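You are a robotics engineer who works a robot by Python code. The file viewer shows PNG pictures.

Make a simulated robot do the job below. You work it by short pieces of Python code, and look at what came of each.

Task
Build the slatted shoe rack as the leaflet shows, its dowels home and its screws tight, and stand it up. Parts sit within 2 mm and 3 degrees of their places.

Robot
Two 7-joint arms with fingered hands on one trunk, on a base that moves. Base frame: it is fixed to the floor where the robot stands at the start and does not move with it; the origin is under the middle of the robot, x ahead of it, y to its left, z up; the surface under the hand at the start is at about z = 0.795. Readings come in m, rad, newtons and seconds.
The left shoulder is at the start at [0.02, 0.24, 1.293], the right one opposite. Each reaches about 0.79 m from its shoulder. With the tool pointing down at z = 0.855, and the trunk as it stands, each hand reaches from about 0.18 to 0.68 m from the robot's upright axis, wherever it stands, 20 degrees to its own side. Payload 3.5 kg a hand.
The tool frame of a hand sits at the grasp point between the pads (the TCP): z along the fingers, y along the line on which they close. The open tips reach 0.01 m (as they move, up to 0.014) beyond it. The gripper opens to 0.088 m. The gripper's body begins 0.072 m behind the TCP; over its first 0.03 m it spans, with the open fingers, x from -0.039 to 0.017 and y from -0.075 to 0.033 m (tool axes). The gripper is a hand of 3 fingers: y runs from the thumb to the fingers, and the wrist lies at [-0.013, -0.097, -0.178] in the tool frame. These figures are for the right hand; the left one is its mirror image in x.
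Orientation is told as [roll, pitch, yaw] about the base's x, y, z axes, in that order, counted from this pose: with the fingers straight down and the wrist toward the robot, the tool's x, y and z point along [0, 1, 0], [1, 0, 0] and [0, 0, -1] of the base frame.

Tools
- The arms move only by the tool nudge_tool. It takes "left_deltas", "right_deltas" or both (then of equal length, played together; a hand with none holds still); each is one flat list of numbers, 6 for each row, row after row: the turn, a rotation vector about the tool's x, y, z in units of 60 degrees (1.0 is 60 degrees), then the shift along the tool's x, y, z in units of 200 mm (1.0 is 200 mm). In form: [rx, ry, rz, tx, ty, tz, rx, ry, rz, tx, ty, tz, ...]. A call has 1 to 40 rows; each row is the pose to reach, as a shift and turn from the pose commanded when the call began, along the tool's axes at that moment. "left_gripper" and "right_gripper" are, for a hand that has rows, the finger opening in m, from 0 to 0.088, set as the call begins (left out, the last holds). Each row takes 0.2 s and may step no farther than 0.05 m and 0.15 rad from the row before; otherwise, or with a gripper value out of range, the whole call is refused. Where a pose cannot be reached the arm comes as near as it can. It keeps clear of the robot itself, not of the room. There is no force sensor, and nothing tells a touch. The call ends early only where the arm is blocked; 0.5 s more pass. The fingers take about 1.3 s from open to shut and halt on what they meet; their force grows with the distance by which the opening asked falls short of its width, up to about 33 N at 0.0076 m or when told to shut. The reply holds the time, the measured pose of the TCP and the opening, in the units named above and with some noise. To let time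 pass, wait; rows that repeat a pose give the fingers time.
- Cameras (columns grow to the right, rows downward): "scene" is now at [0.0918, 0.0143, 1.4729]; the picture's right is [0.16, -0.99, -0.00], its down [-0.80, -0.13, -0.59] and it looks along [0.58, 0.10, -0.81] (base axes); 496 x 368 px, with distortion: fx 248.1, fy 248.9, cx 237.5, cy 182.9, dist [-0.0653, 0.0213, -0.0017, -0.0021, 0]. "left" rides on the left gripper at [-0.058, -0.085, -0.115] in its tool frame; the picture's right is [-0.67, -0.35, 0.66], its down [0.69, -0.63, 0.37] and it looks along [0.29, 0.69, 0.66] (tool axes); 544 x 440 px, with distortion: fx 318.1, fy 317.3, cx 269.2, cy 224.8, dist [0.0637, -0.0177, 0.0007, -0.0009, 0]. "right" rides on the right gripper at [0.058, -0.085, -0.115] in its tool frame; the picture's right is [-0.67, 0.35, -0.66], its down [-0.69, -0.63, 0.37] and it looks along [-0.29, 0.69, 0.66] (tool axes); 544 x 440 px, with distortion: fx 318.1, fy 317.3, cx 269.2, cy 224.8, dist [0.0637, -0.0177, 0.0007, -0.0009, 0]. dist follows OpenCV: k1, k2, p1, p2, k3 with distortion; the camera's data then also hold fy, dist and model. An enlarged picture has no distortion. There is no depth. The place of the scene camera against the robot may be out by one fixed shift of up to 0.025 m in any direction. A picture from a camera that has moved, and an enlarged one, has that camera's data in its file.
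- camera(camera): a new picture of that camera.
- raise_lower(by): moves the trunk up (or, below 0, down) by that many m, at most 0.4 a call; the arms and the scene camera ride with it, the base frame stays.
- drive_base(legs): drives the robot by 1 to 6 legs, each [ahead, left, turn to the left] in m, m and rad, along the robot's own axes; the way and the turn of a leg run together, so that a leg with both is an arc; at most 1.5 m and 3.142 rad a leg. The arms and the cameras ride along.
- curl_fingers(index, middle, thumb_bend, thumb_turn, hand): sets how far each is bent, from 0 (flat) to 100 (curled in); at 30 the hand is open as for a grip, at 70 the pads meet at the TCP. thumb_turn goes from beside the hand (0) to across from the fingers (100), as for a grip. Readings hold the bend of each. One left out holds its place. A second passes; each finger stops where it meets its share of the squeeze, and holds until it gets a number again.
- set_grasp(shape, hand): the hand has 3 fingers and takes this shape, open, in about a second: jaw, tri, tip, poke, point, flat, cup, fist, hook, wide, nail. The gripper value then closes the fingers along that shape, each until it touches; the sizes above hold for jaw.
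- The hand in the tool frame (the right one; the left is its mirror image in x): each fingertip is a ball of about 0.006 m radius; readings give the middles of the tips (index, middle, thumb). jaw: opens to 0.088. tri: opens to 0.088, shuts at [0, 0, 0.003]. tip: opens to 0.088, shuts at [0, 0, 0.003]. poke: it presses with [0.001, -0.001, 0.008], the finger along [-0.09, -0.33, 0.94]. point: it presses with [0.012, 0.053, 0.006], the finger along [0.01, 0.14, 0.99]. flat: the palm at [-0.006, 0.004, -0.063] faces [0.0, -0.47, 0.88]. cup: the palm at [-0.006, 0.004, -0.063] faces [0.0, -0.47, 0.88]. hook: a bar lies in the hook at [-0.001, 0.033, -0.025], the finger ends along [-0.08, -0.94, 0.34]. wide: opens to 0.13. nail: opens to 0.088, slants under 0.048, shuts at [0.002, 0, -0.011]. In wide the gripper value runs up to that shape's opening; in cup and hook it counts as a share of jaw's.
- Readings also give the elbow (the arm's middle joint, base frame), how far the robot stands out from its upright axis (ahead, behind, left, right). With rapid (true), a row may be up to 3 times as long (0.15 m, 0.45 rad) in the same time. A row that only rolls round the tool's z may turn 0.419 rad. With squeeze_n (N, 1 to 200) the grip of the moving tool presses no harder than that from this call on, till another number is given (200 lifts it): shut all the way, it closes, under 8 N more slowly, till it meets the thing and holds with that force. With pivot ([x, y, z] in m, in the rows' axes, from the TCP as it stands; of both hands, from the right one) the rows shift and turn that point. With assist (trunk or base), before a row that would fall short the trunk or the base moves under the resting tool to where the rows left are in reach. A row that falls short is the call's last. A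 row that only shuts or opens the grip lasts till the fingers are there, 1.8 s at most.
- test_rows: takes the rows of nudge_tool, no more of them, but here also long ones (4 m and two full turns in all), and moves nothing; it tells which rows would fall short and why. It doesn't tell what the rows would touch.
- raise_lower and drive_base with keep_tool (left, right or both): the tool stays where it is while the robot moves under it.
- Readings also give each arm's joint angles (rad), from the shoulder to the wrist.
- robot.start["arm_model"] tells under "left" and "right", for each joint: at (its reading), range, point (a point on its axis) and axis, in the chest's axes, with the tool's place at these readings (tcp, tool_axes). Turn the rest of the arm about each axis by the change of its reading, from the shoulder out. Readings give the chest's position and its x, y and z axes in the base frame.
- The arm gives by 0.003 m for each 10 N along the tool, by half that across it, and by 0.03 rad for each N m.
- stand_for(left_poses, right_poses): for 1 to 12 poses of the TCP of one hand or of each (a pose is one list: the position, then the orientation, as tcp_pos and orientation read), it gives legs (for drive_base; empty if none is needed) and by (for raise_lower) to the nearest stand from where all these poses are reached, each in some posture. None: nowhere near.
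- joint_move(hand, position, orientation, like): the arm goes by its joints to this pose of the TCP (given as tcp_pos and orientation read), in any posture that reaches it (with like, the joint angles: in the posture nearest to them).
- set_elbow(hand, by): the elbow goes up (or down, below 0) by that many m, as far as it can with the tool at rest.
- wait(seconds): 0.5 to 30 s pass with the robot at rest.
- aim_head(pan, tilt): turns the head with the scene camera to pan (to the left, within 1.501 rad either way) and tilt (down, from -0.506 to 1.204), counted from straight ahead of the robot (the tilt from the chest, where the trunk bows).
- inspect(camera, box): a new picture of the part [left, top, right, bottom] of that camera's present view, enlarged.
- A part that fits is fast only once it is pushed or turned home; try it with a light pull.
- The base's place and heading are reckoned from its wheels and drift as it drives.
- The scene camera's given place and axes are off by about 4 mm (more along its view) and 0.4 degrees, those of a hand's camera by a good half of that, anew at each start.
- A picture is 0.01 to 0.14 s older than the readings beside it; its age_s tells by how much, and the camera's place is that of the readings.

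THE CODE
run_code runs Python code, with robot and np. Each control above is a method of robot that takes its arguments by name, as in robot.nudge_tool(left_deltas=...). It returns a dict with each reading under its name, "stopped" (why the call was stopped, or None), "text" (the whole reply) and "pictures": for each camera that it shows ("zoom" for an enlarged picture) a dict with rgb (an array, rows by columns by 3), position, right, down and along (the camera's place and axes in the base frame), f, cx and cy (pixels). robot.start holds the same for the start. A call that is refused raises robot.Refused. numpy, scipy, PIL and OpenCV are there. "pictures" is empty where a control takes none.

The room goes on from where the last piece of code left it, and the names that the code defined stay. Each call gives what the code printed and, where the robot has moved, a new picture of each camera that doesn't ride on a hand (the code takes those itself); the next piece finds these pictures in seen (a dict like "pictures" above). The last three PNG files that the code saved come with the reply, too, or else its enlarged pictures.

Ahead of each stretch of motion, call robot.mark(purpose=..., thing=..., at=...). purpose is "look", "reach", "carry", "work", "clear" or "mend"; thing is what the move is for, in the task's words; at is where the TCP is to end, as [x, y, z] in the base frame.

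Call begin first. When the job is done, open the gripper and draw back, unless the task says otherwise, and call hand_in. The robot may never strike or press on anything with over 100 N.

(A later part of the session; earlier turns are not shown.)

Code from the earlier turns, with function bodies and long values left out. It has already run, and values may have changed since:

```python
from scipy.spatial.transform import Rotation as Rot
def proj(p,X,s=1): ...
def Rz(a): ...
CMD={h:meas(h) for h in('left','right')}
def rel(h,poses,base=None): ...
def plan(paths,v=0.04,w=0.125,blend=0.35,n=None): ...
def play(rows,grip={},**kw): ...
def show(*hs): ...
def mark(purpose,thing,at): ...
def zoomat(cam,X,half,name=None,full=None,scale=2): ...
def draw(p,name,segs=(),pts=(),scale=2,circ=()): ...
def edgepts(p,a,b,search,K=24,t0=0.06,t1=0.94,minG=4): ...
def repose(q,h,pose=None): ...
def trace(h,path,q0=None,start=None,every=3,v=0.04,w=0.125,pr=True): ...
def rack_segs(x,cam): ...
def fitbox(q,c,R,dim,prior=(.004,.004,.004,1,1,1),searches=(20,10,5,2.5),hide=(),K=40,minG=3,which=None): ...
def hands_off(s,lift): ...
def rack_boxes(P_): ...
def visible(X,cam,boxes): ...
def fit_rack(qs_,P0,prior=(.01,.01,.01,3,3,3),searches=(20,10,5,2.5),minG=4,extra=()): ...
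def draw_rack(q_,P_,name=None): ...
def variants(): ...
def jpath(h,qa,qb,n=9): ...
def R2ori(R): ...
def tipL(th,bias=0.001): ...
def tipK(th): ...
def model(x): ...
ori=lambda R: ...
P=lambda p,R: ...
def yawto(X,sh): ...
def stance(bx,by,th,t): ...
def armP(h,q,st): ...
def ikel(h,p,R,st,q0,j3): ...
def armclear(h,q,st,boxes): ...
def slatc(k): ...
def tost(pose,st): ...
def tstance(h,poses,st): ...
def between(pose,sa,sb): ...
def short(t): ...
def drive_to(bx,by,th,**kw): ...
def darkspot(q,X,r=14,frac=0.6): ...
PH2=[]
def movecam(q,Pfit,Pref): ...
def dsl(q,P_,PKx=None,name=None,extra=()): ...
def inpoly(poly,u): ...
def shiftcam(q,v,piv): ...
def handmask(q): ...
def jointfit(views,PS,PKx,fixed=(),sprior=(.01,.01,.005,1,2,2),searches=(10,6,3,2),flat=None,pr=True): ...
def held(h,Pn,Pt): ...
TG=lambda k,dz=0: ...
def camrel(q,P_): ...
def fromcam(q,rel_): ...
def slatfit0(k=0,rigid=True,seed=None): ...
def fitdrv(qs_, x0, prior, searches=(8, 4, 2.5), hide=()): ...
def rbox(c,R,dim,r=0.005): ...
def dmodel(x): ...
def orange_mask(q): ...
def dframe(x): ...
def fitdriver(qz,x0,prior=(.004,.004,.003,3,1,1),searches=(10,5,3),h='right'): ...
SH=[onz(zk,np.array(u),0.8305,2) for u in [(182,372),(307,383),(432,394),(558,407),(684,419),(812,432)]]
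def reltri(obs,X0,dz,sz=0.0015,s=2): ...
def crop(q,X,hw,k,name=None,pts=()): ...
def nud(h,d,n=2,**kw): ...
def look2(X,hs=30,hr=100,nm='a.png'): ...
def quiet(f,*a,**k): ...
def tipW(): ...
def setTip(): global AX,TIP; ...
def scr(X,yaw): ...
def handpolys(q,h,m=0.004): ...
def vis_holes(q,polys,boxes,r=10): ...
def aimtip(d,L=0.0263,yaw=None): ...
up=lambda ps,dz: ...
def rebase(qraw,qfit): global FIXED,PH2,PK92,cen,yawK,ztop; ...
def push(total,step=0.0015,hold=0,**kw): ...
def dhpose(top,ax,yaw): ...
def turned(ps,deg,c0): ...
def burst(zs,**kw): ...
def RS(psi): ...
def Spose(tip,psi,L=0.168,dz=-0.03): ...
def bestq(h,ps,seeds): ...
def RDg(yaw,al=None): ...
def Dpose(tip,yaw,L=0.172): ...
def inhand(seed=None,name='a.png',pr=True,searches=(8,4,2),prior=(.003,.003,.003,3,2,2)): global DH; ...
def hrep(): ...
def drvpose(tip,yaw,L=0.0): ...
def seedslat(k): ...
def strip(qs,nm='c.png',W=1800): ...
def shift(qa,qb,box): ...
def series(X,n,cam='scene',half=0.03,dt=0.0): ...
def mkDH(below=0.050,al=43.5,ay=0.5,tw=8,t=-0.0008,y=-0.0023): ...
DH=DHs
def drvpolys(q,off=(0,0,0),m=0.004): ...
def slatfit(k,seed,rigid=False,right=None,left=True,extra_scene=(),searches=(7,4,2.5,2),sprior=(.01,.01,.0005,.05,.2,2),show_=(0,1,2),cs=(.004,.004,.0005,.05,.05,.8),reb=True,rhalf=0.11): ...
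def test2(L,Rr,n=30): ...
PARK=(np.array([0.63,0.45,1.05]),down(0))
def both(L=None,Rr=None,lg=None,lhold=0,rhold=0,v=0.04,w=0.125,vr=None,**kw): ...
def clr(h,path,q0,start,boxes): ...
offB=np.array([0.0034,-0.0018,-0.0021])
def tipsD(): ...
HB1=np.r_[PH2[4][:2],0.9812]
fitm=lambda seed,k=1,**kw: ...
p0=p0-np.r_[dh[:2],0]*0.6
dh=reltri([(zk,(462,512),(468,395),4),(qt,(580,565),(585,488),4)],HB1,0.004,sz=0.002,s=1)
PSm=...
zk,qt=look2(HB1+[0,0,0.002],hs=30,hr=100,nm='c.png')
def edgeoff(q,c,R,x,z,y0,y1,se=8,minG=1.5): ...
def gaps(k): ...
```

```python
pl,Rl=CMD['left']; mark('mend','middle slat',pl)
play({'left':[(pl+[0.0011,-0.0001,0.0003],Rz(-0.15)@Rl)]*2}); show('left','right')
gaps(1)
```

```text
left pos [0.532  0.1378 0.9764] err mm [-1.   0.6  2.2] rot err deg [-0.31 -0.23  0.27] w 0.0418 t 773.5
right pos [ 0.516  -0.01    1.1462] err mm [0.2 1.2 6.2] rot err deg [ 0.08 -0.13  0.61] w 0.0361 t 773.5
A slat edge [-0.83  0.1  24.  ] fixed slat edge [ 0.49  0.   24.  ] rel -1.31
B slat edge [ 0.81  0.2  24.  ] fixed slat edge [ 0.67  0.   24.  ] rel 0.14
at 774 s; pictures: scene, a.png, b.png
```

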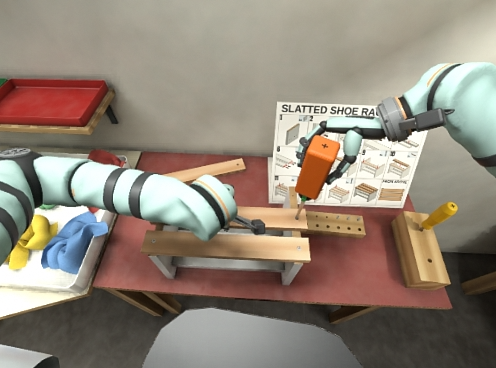

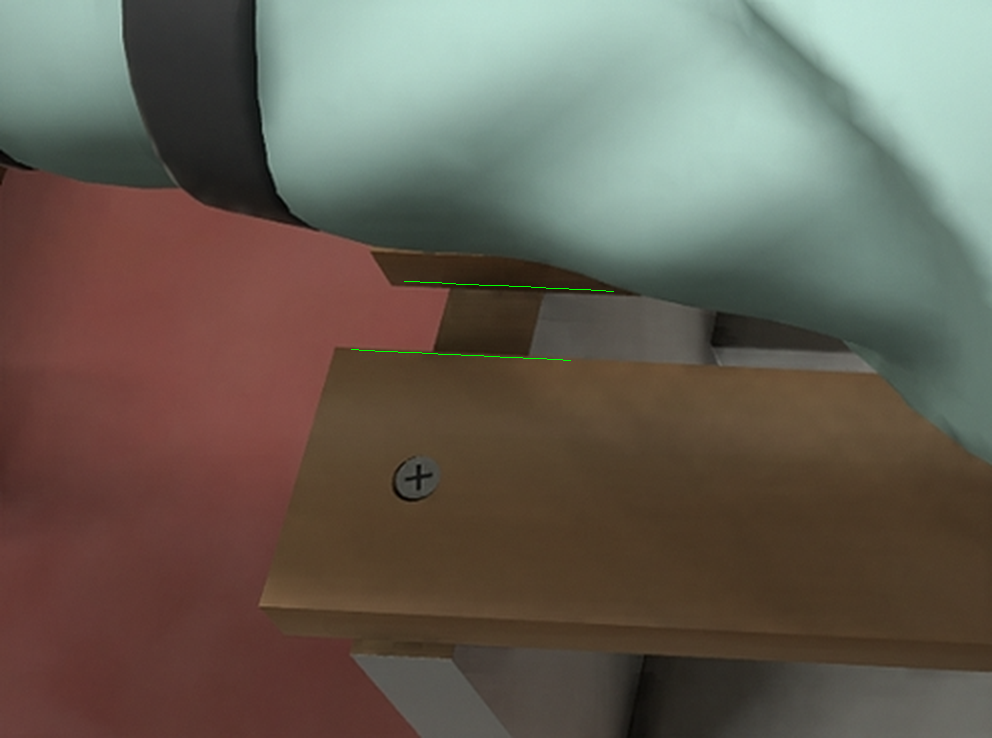

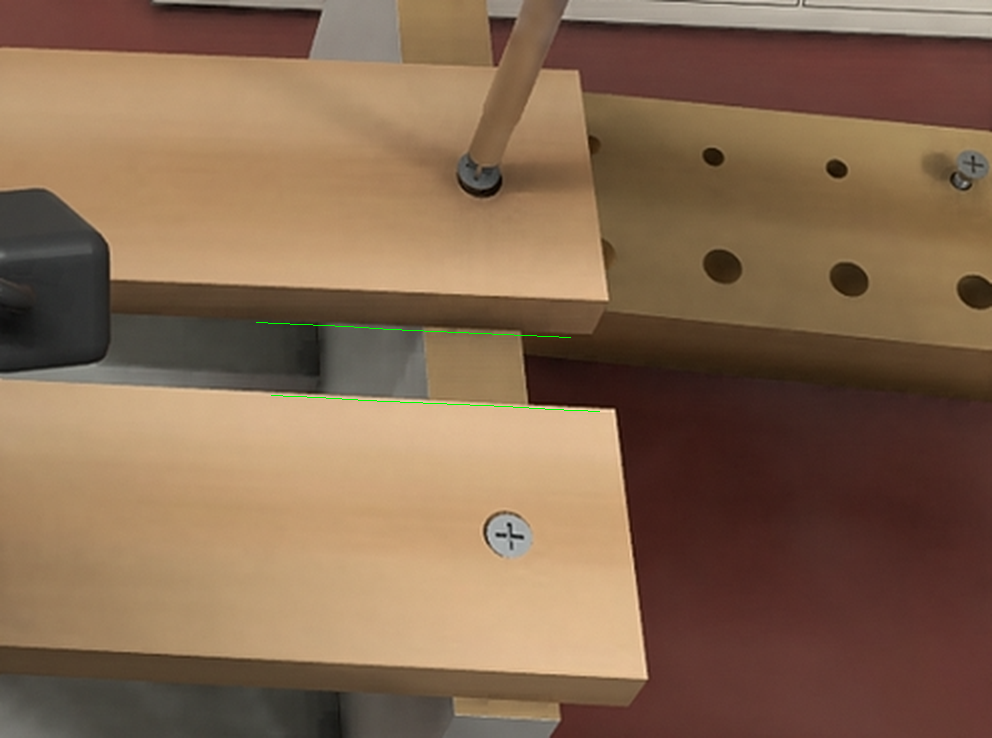

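```python
pl,Rl=CMD['left']
play({'left':[(pl+[0.0003,0,0.0004],Rz(-0.42)@Rl)]*2}); show('left','right')
gaps(1)
```

```text
left pos [0.5322 0.1369 0.9758] err mm [-1.1 -0.3  1.2] rot err deg [-0.16 -0.42  0.22] w 0.0423 t 774.4
right pos [ 0.516  -0.0101  1.1462] err mm [0.2 1.1 6.2] rot err deg [ 0.08 -0.13  0.61] w 0.0357 t 774.4
A slat edge [-0.21  0.1  24.  ] fixed slat edge [ 0.49  0.   24.  ] rel -0.69
B slat edge [ 1.07  0.1  24.  ] fixed slat edge [ 0.67  0.02 24.  ] rel 0.40
at 775 s; pictures: scene, a.png, b.png
```

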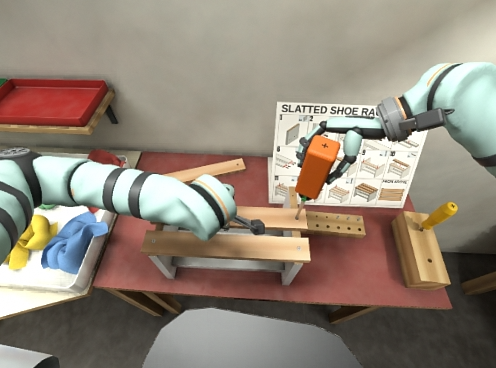

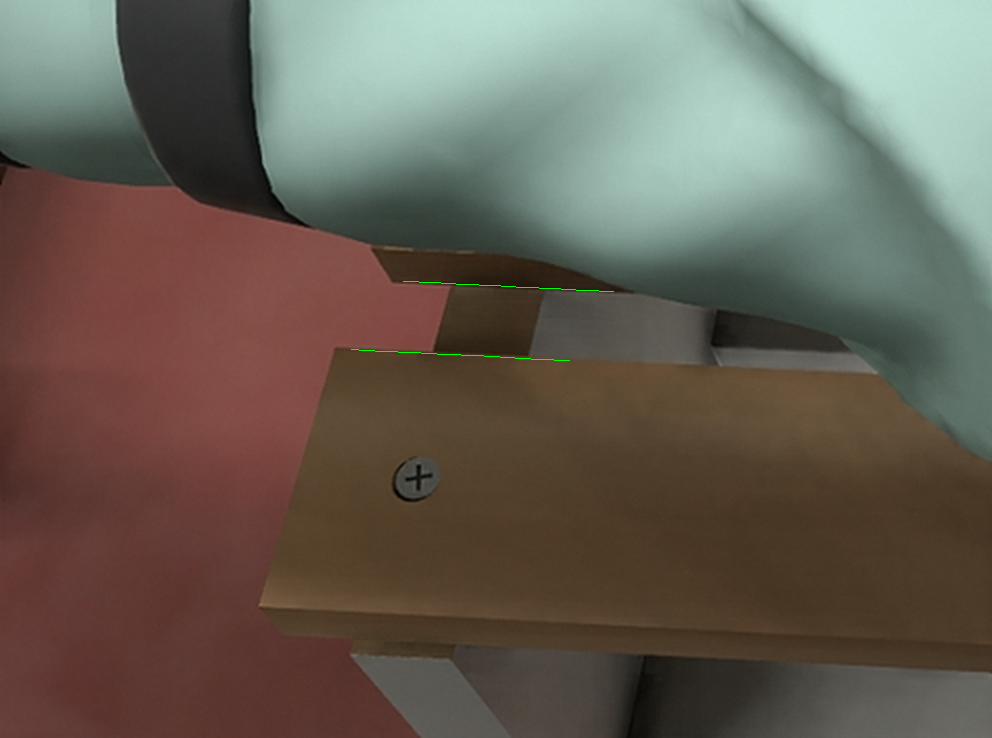

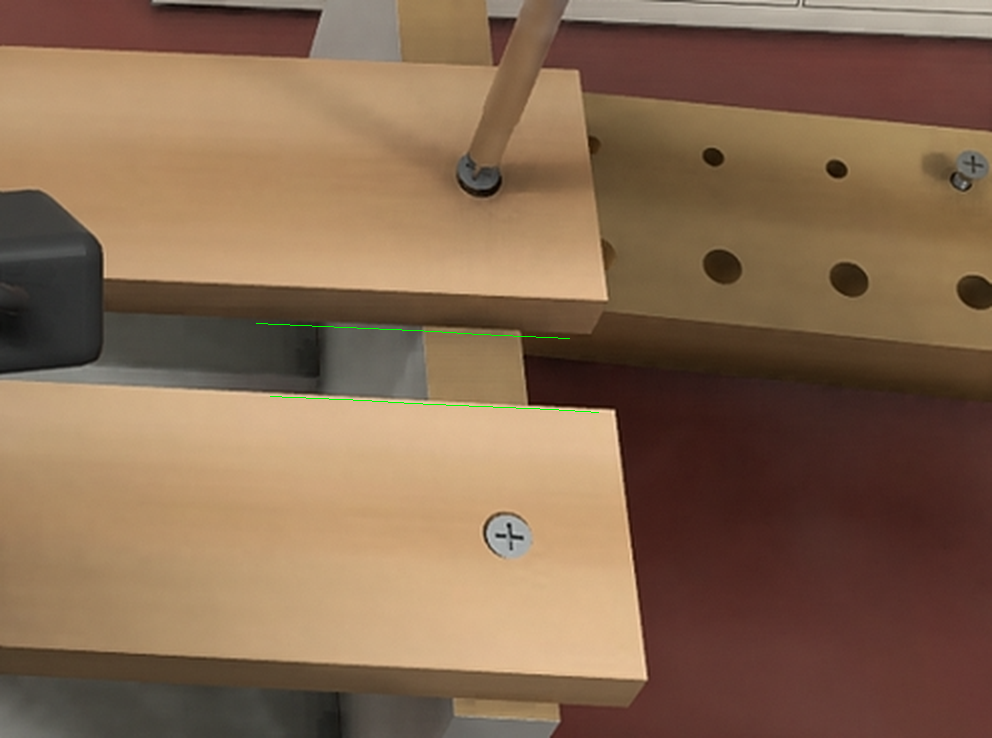

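```python
mark('work','screw 3 in the middle slat',p0-[0,0,0.03])
Xh=HB1.copy(); tk=series(Xh,3,dt=0.35)
burst(list(np.r_[22.5,np.linspace(23.5,29,18)])); qs=tk()
strip([crop(q,Xh,22,10) for q in qs],'c.png',W=1350)
gaps(1)
```

```text
right pos [ 0.516  -0.0105  1.1405] err mm [0.2 0.7 8.5] rot err deg [ 0.4  -0.15  0.72] w 0.0362 t 778.9
[[0.007, 0.0205, 0.0026], [-0.0092, 0.0261, 0.0048], [-0.0037, -0.0266, 0.0016]]
A slat edge [ 1.55  0.11 24.  ] fixed slat edge [ 0.68  0.1  24.  ] rel 0.87
B slat edge [-0.1  0.2 24. ] fixed slat edge [ 0.1  0.1 24. ] rel -0.20
at 781 s; pictures: scene, c.png, a.png, b.png
```

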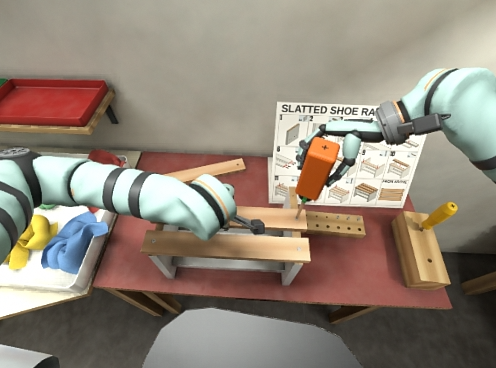

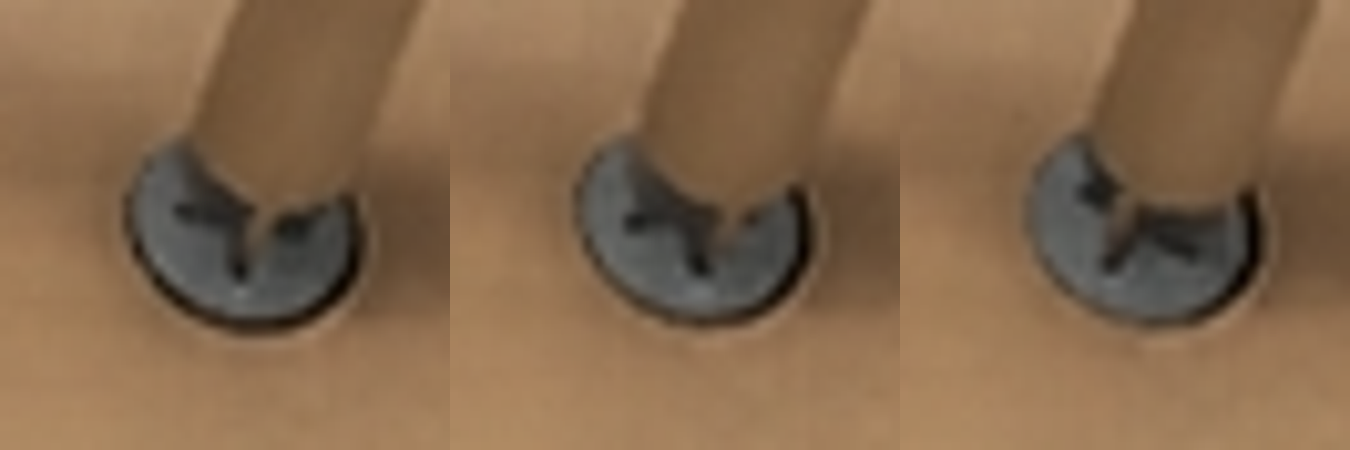

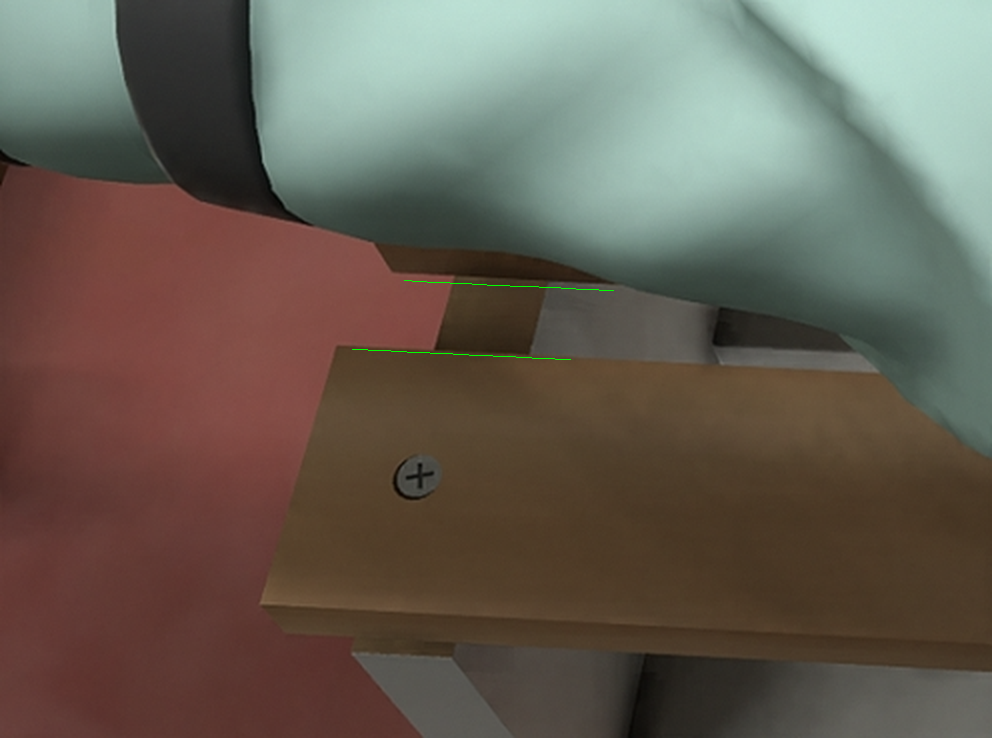

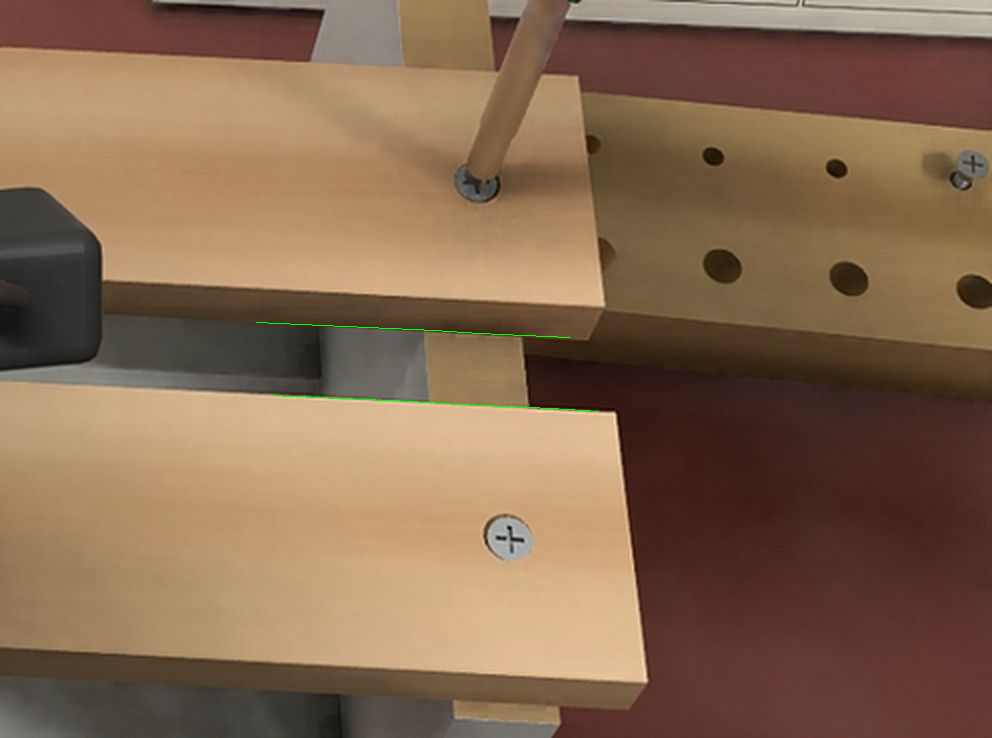

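```python
tk=series(Xh,2,dt=0.35); qs=tk()[:1]
burst([30.5,31.5,31.5,31.5]); qs+=tk()
burst([32.5,32.5]); qs+=tk()[:1]
q=inhand(searches=(14,8,4,2)); hrep(); tipsD()
strip([crop(q,Xh,22,10) for q in qs],'b.png')
```

```text
right pos [ 0.5163 -0.0104  1.1378] err mm [0.5 0.8 8.3] rot err deg [ 0.39 -0.32  0.84] w 0.0363 t 782.0
[[0.008, 0.0211, 0.0028], [-0.0092, 0.0261, 0.0048], [-0.0037, -0.0266, 0.0016]]
right pos [ 0.5163 -0.0104  1.1373] err mm [0.5 0.8 8.8] rot err deg [ 0.28 -0.18  1.01] w 0.0363 t 782.9
[[0.008, 0.0211, 0.0028], [-0.0092, 0.0261, 0.0048], [-0.0048, -0.0278, 0.002]]
  inliers [[(156, 156)]]
782.9 pinch below top 62.2 off t,y [-3.9 -2. ] alpha 41.45 ay 1.41 twist 22.0 tip [-110.6    2.   121.3] world tilt [-0.41 -0.49]
tips in driver frame (normal, sideways, along) mm [[25.4, 1.0, -56.7], [25.4, -11.4, -69.7], [-23.9, 10.0, -63.3]]
at 783 s; pictures: scene, a.png, b.png
```

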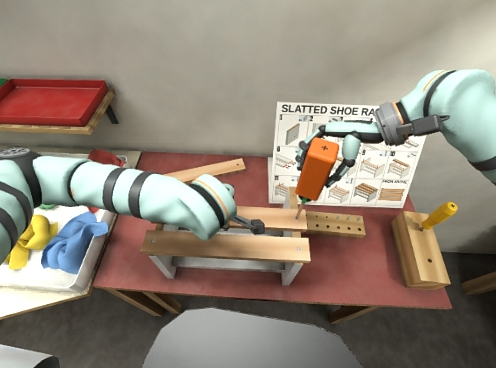

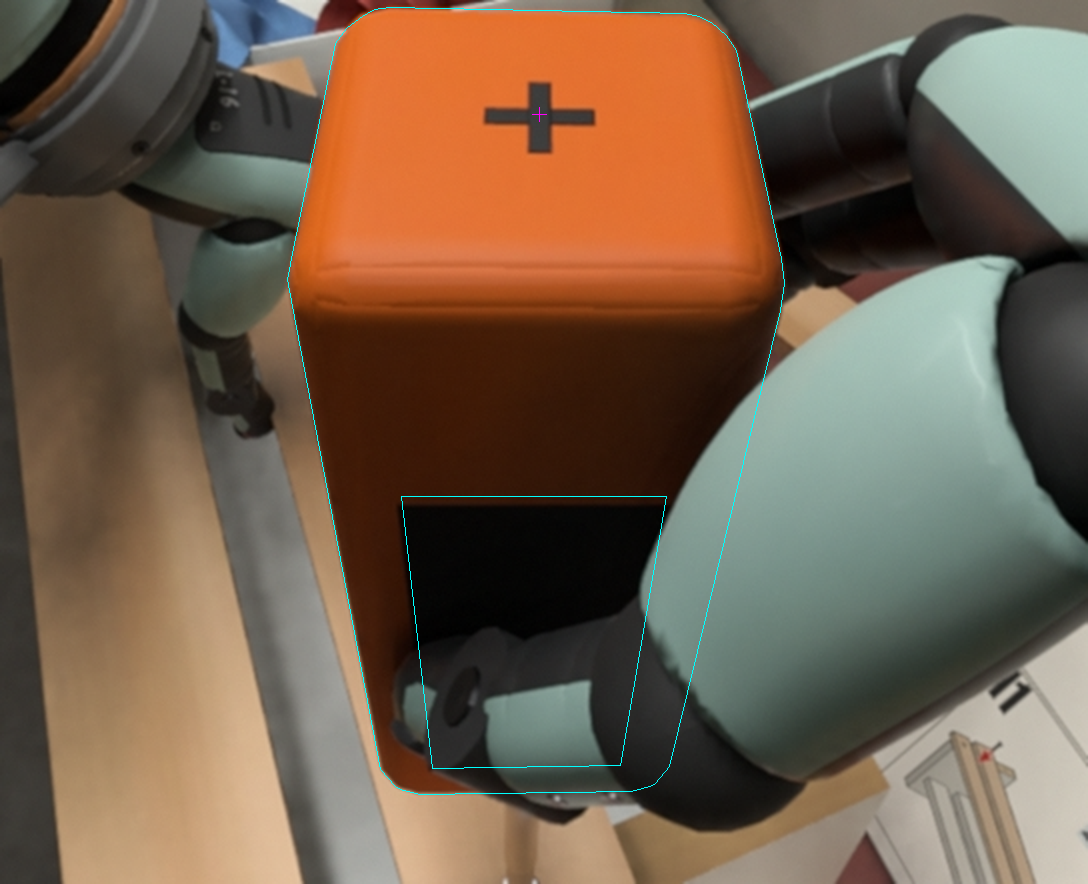

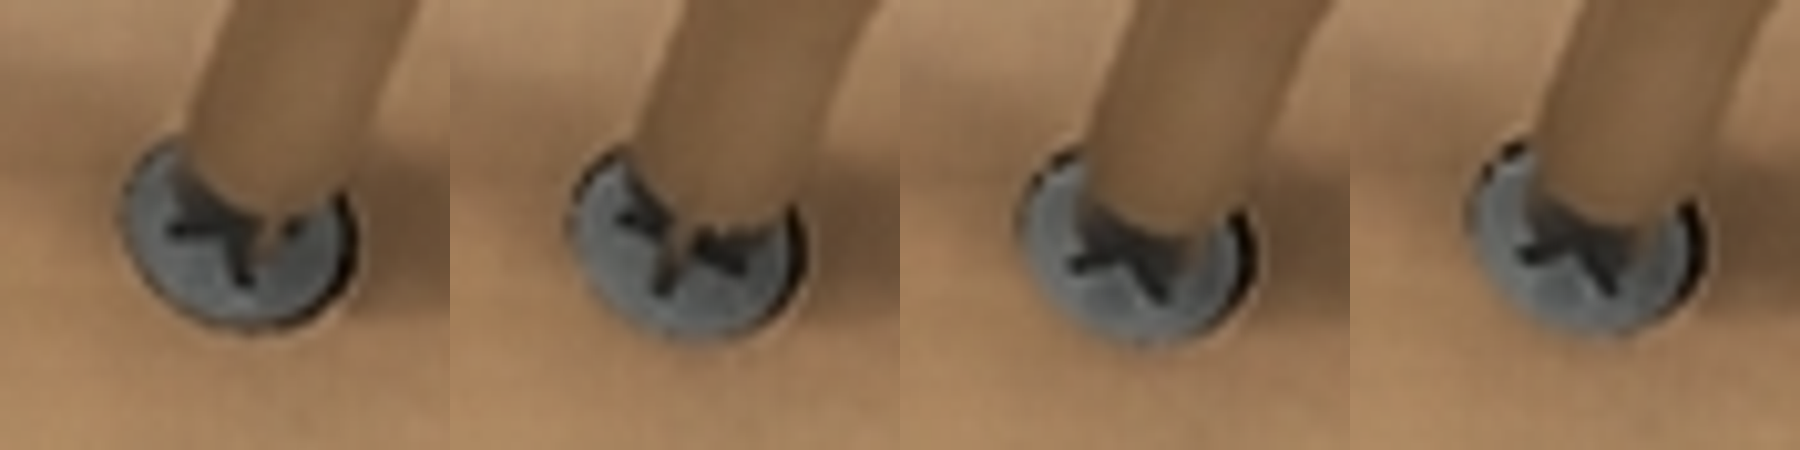

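```python
def inhand(seed=None,name='a.png',pr=True,searches=(14,8,4,2),prior=(.003,.003,.003,3,2,2)):
    global DH
    p,R=CMD['right']; q=robot.inspect(camera='right',box=[90,115,440,398])['pictures']['zoom']; q['cam']='right'; q=repose(q,'right')
    s=seed or DH; x_=np.r_[p+R@s[0],Rot.from_matrix(R@s[1]).as_euler('ZYX',degrees=True)]
    x=fitdriver(q,x_,prior=prior,searches=searches); c_,R_=dframe(x); DH=(R.T@(c_-p),R.T@R_)
    return q
mark('clear','screw 3',p0+[0,0,0.005])
burst([27,23.5]); burst([22,19,13,5,-3],squeeze_n=16)
DH=mkDH(0.0595,42,2,17.5,-0.0043,-0.002); q=inhand(); hrep()
gaps(1); q=inhand(name='a.png'); zk,qt=look2(Xh,hs=30,hr=100,nm='b.png')
```

```text
right pos [ 0.5152 -0.0111  1.139 ] err mm [-0.6  0.1  1.5] rot err deg [ 0.04 -0.08  0.38] w 0.0357 t 783.8
[[0.0069, 0.0209, 0.0023], [-0.0092, 0.0261, 0.0048], [-0.0048, -0.0278, 0.002]]
right pos [ 0.5154 -0.0095  1.1645] err mm [-0.4  1.7  0.5] rot err deg [-0.07  0.05  0.1 ] w 0.0357 t 785.3
[[0.0058, 0.0224, 0.0033], [-0.0102, 0.0242, 0.0047], [-0.0048, -0.0278, 0.002]]
  inliers [[(131, 131)]]
785.3 pinch below top 59.3 off t,y [-4.1 -2. ] alpha 43.76 ay 0.06 twist 15.5 tip [-117.5   -1.8  118.8] world tilt [ 0.04 -3.12]
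A slat edge [ 2.68  0.21 24.  ] fixed slat edge [ 0.68  0.1  24.  ] rel 2.00
B slat edge [-0.1   0.23 24.  ] fixed slat edge [ 0.1  0.1 24. ] rel -0.20
  inliers [[(132, 132)]]
split 900
at 785 s; pictures: scene, a.png, b.png
```

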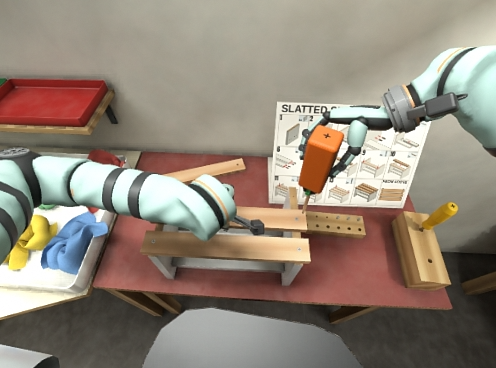

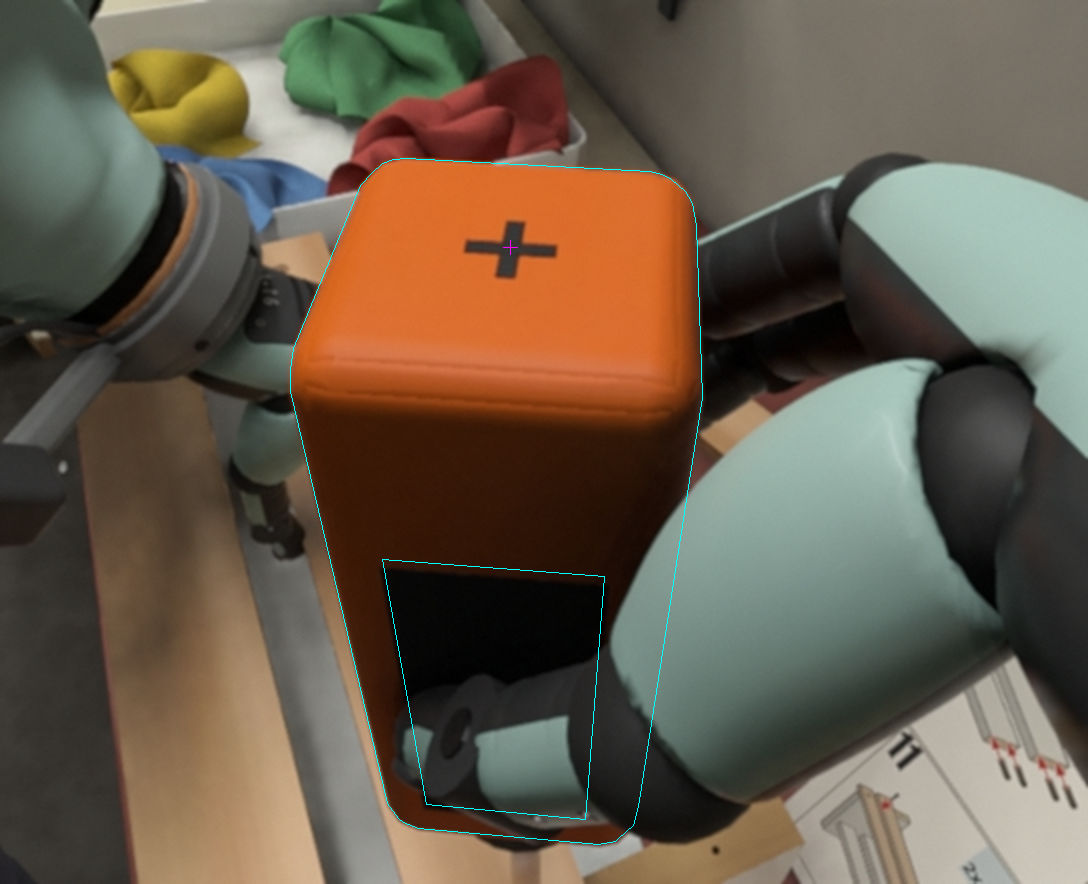

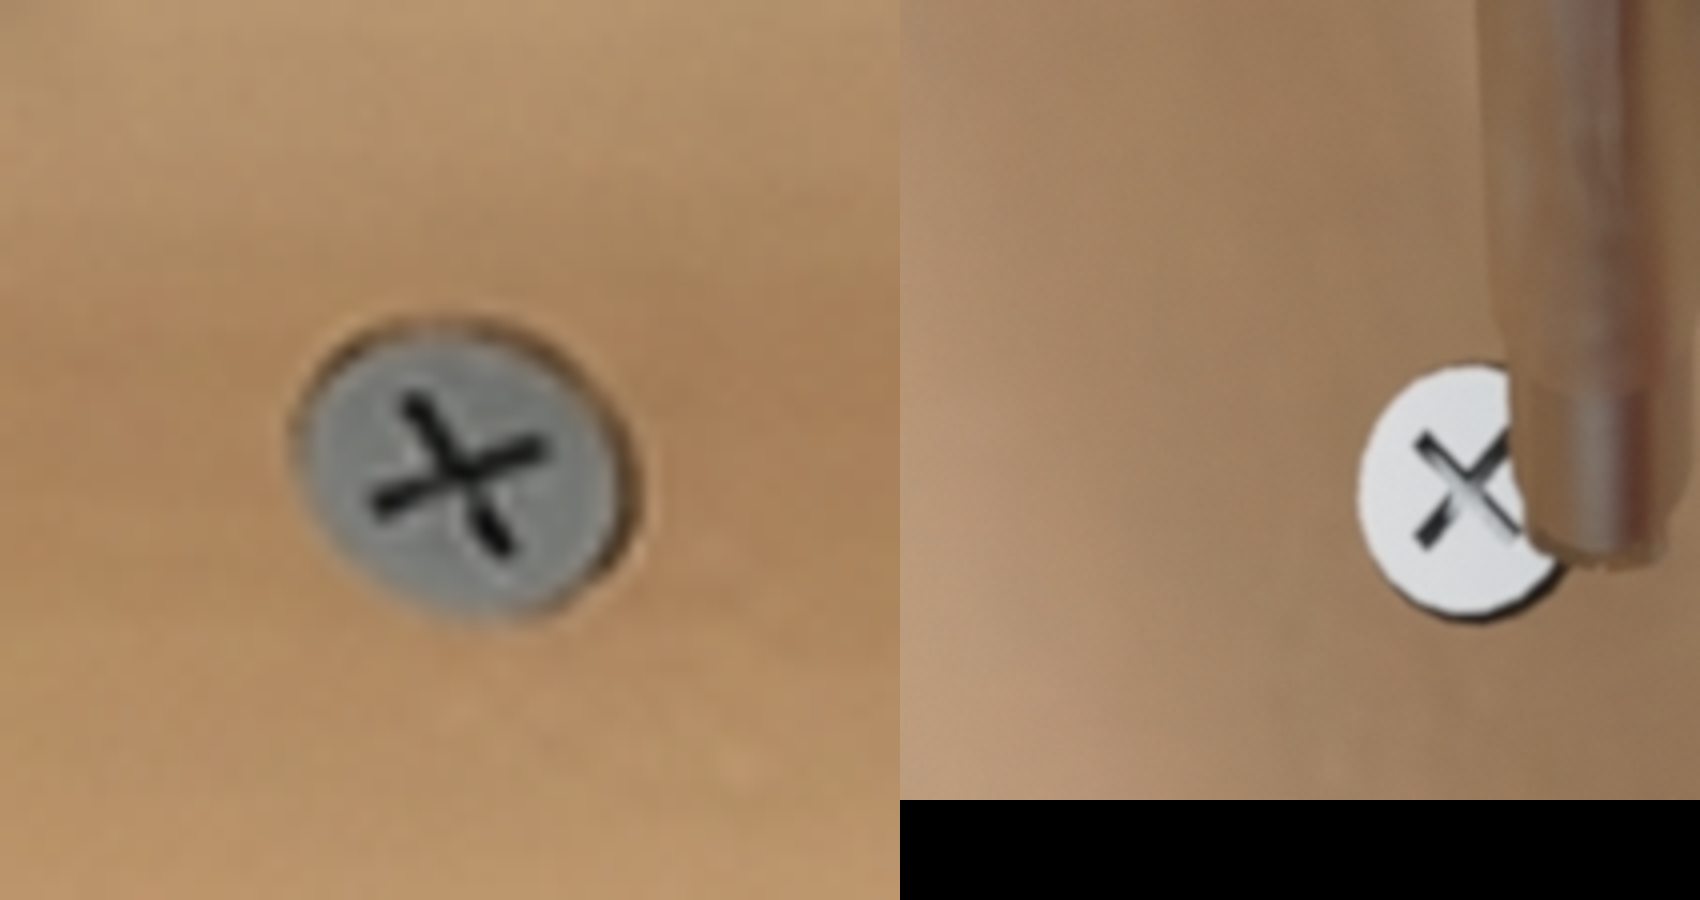

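```python
pl,Rl=CMD['left']; mark('mend','middle slat',pl)
play({'left':[(pl+[-0.001,0,0],Rz(0.4)@Rl)]*2}); show('left')
gaps(1)
```

```text
left pos [0.5336 0.1384 0.9747] err mm [1.3 1.2 0.1] rot err deg [-0.26 -0.29 -0.34] w 0.0427 t 785.8
A slat edge [ 1.85  0.21 24.  ] fixed slat edge [ 0.68  0.1  24.  ] rel 1.18
B slat edge [-0.25  0.13 24.  ] fixed slat edge [ 0.   0.1 24. ] rel -0.25
at 786 s; pictures: scene, a.png, b.png
```

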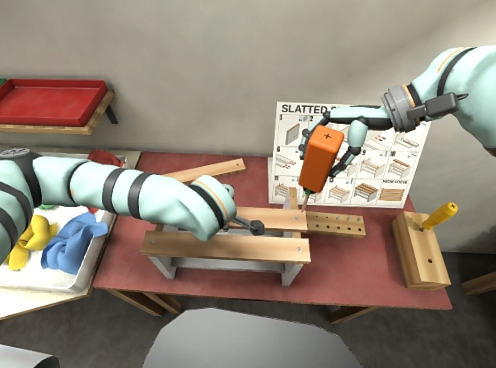

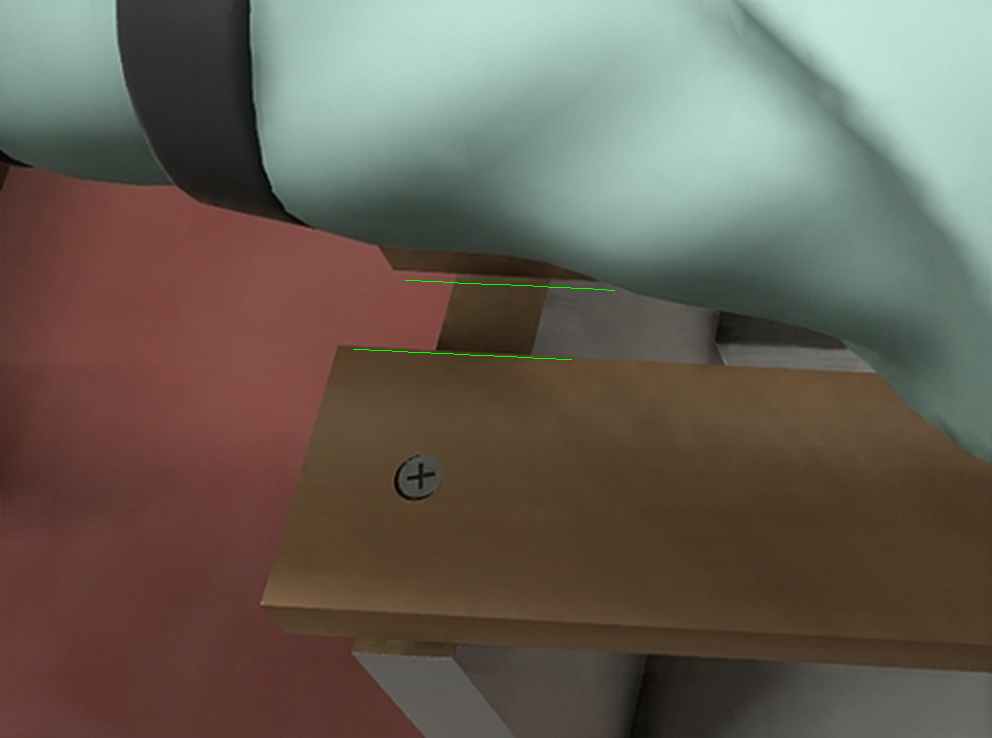

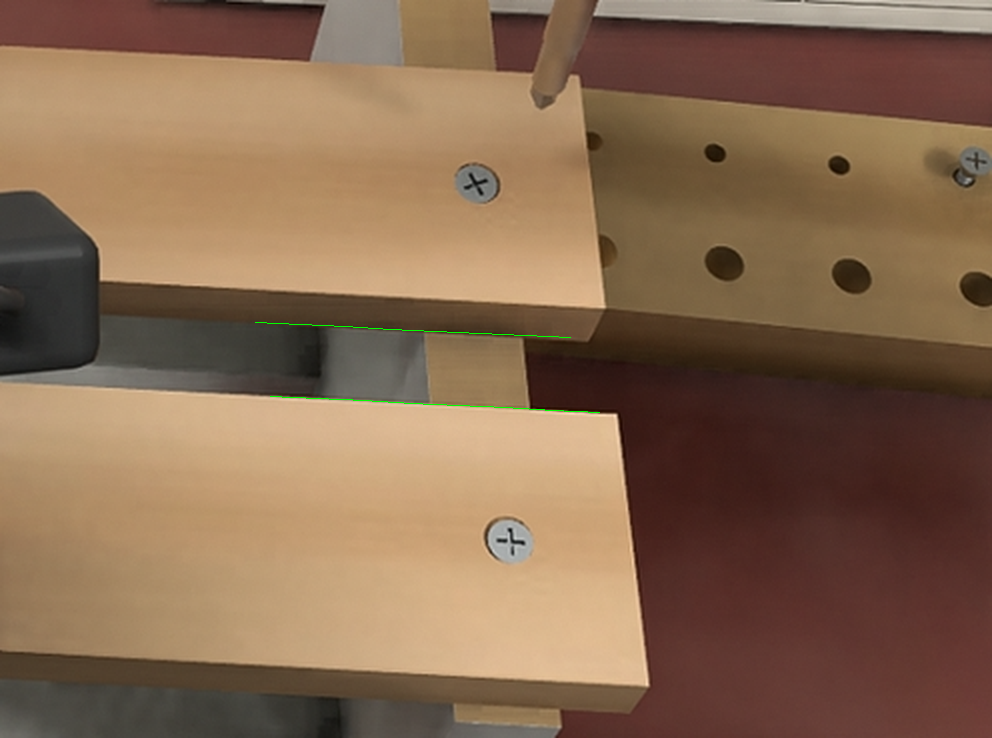

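```python
pl,Rl=CMD['left']
play({'left':[(pl+[-0.0007,0,0],Rz(0.15)@Rl)]}); show('left')
gaps(1)
```

```text
left pos [0.5317 0.1377 0.9768] err mm [0.1 0.5 2.2] rot err deg [-0.2  -0.36  0.08] w 0.0427 t 786.3
A slat edge [ 0.93  0.1  24.  ] fixed slat edge [ 0.48  0.1  24.  ] rel 0.44
B slat edge [-0.3  0.1 24. ] fixed slat edge [ 0.    0.09 24.  ] rel -0.30
at 786 s; pictures: scene, a.png, b.png
```

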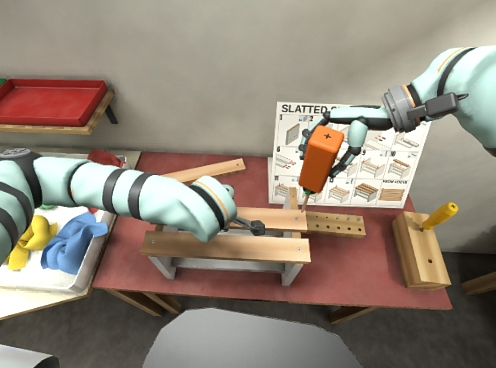

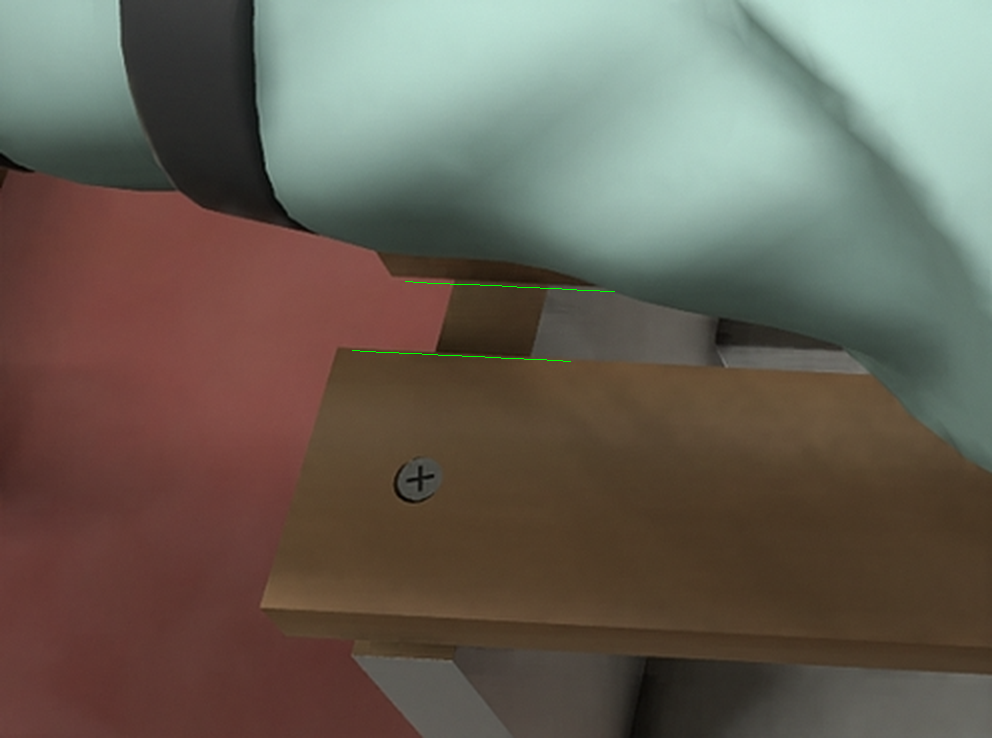

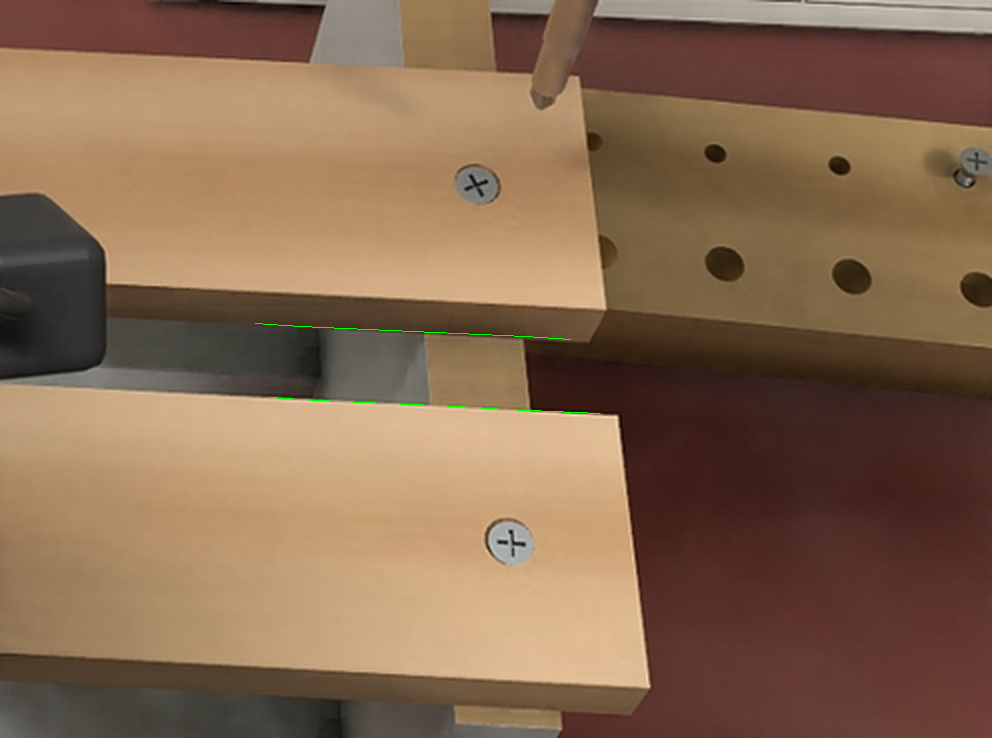

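```python
pl,Rl=CMD['left']
DH=mkDH(0.059,42.2,1.2,15.5,-0.0043,-0.0021)
Lp=[(pl+[0.0,0,0.04],Rl),(np.array([0.61,0.22,1.04]),Rl),PARK]
Rp=[drvpose(np.array([0.555,-0.10,1.005]),31),drvpose(SH[3]+offB+[0,0.003,0.10],22),drvpose(SH[3]+offB+[0,0,0.010],20)]
trace('right',Rp,every=4)
mark('reach','screw 4 for the middle slat',Rp[-1][0])
rowsL=[CMD['left']]*2+[(pl+[0,0,z/1000],Rl) for z in (3,12,26)]; keep=CMD['left']; CMD['left']=rowsL[-1]; rowsL+=plan({'left':Lp},0.04,0.125,0.35)['left']; CMD['left']=keep
rowsR=plan({'right':Rp},0.028,0.1,0.35)['right']
def pad(L,Rr):
    N=max(len(L),len(Rr)); rows={'left':L+[L[-1]]*(N-len(L)),'right':Rr+[Rr[-1]]*(N-len(Rr))}
    t=robot.test_rows(**{h+'_deltas':rel(h,rows[h]) for h in rows})['text']; assert 'fall short' not in t,t
    return rows
play(pad(rowsL,rowsR),{'left':0.052}); show('left','right')
gaps(1)
q=inhand(); hrep()
zk,qt=look2(SH[3]+[0,0,0.004],hs=45,hr=130,nm='b.png')
```

```text
0 [ 0.521 -0.022  1.165] [ 0.88  0.89 -0.61  1.92  2.23 -1.41  0.77] elbow [ 0.32 -0.35  1.2 ] 
4 [ 0.574 -0.136  1.133] [ 0.75  0.98 -0.49  1.67  2.28 -1.42  0.56] elbow [ 0.28 -0.37  1.19] 
8 [ 0.592 -0.176  1.016] [ 0.58  0.85 -0.47  1.44  2.15 -1.33  0.28] elbow [ 0.26 -0.35  1.14] 
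9 [ 0.592 -0.176  1.006] [ 0.57  0.83 -0.47  1.42  2.14 -1.32  0.26] elbow [ 0.26 -0.35  1.13] 
max joint step 0.08
left pos [0.629  0.4525 1.0501] err mm [-1.   2.5  0.1] rot err deg [-0.06 -0.    0.  ] w 0.0524 t 790.5
right pos [ 0.593  -0.1745  1.0073] err mm [0.6 1.6 1.6] rot err deg [-0.06  0.23  0.53] w 0.0356 t 790.5
A slat edge [ 1.19  0.11 24.  ] fixed slat edge [ 0.49  0.   24.  ] rel 0.70
B slat edge [-0.2  0.1 24. ] fixed slat edge [ 0.1   0.02 24.  ] rel -0.30
  inliers [[(121, 131), (35, 35)]]
790.5 pinch below top 59.3 off t,y [-4.3 -1.6] alpha 42.16 ay 2.29 twist 16.8 tip [-114.4    5.   121.8] world tilt [1.02 0.41]
split 900
at 791 s; pictures: scene, a.png, b.png
```

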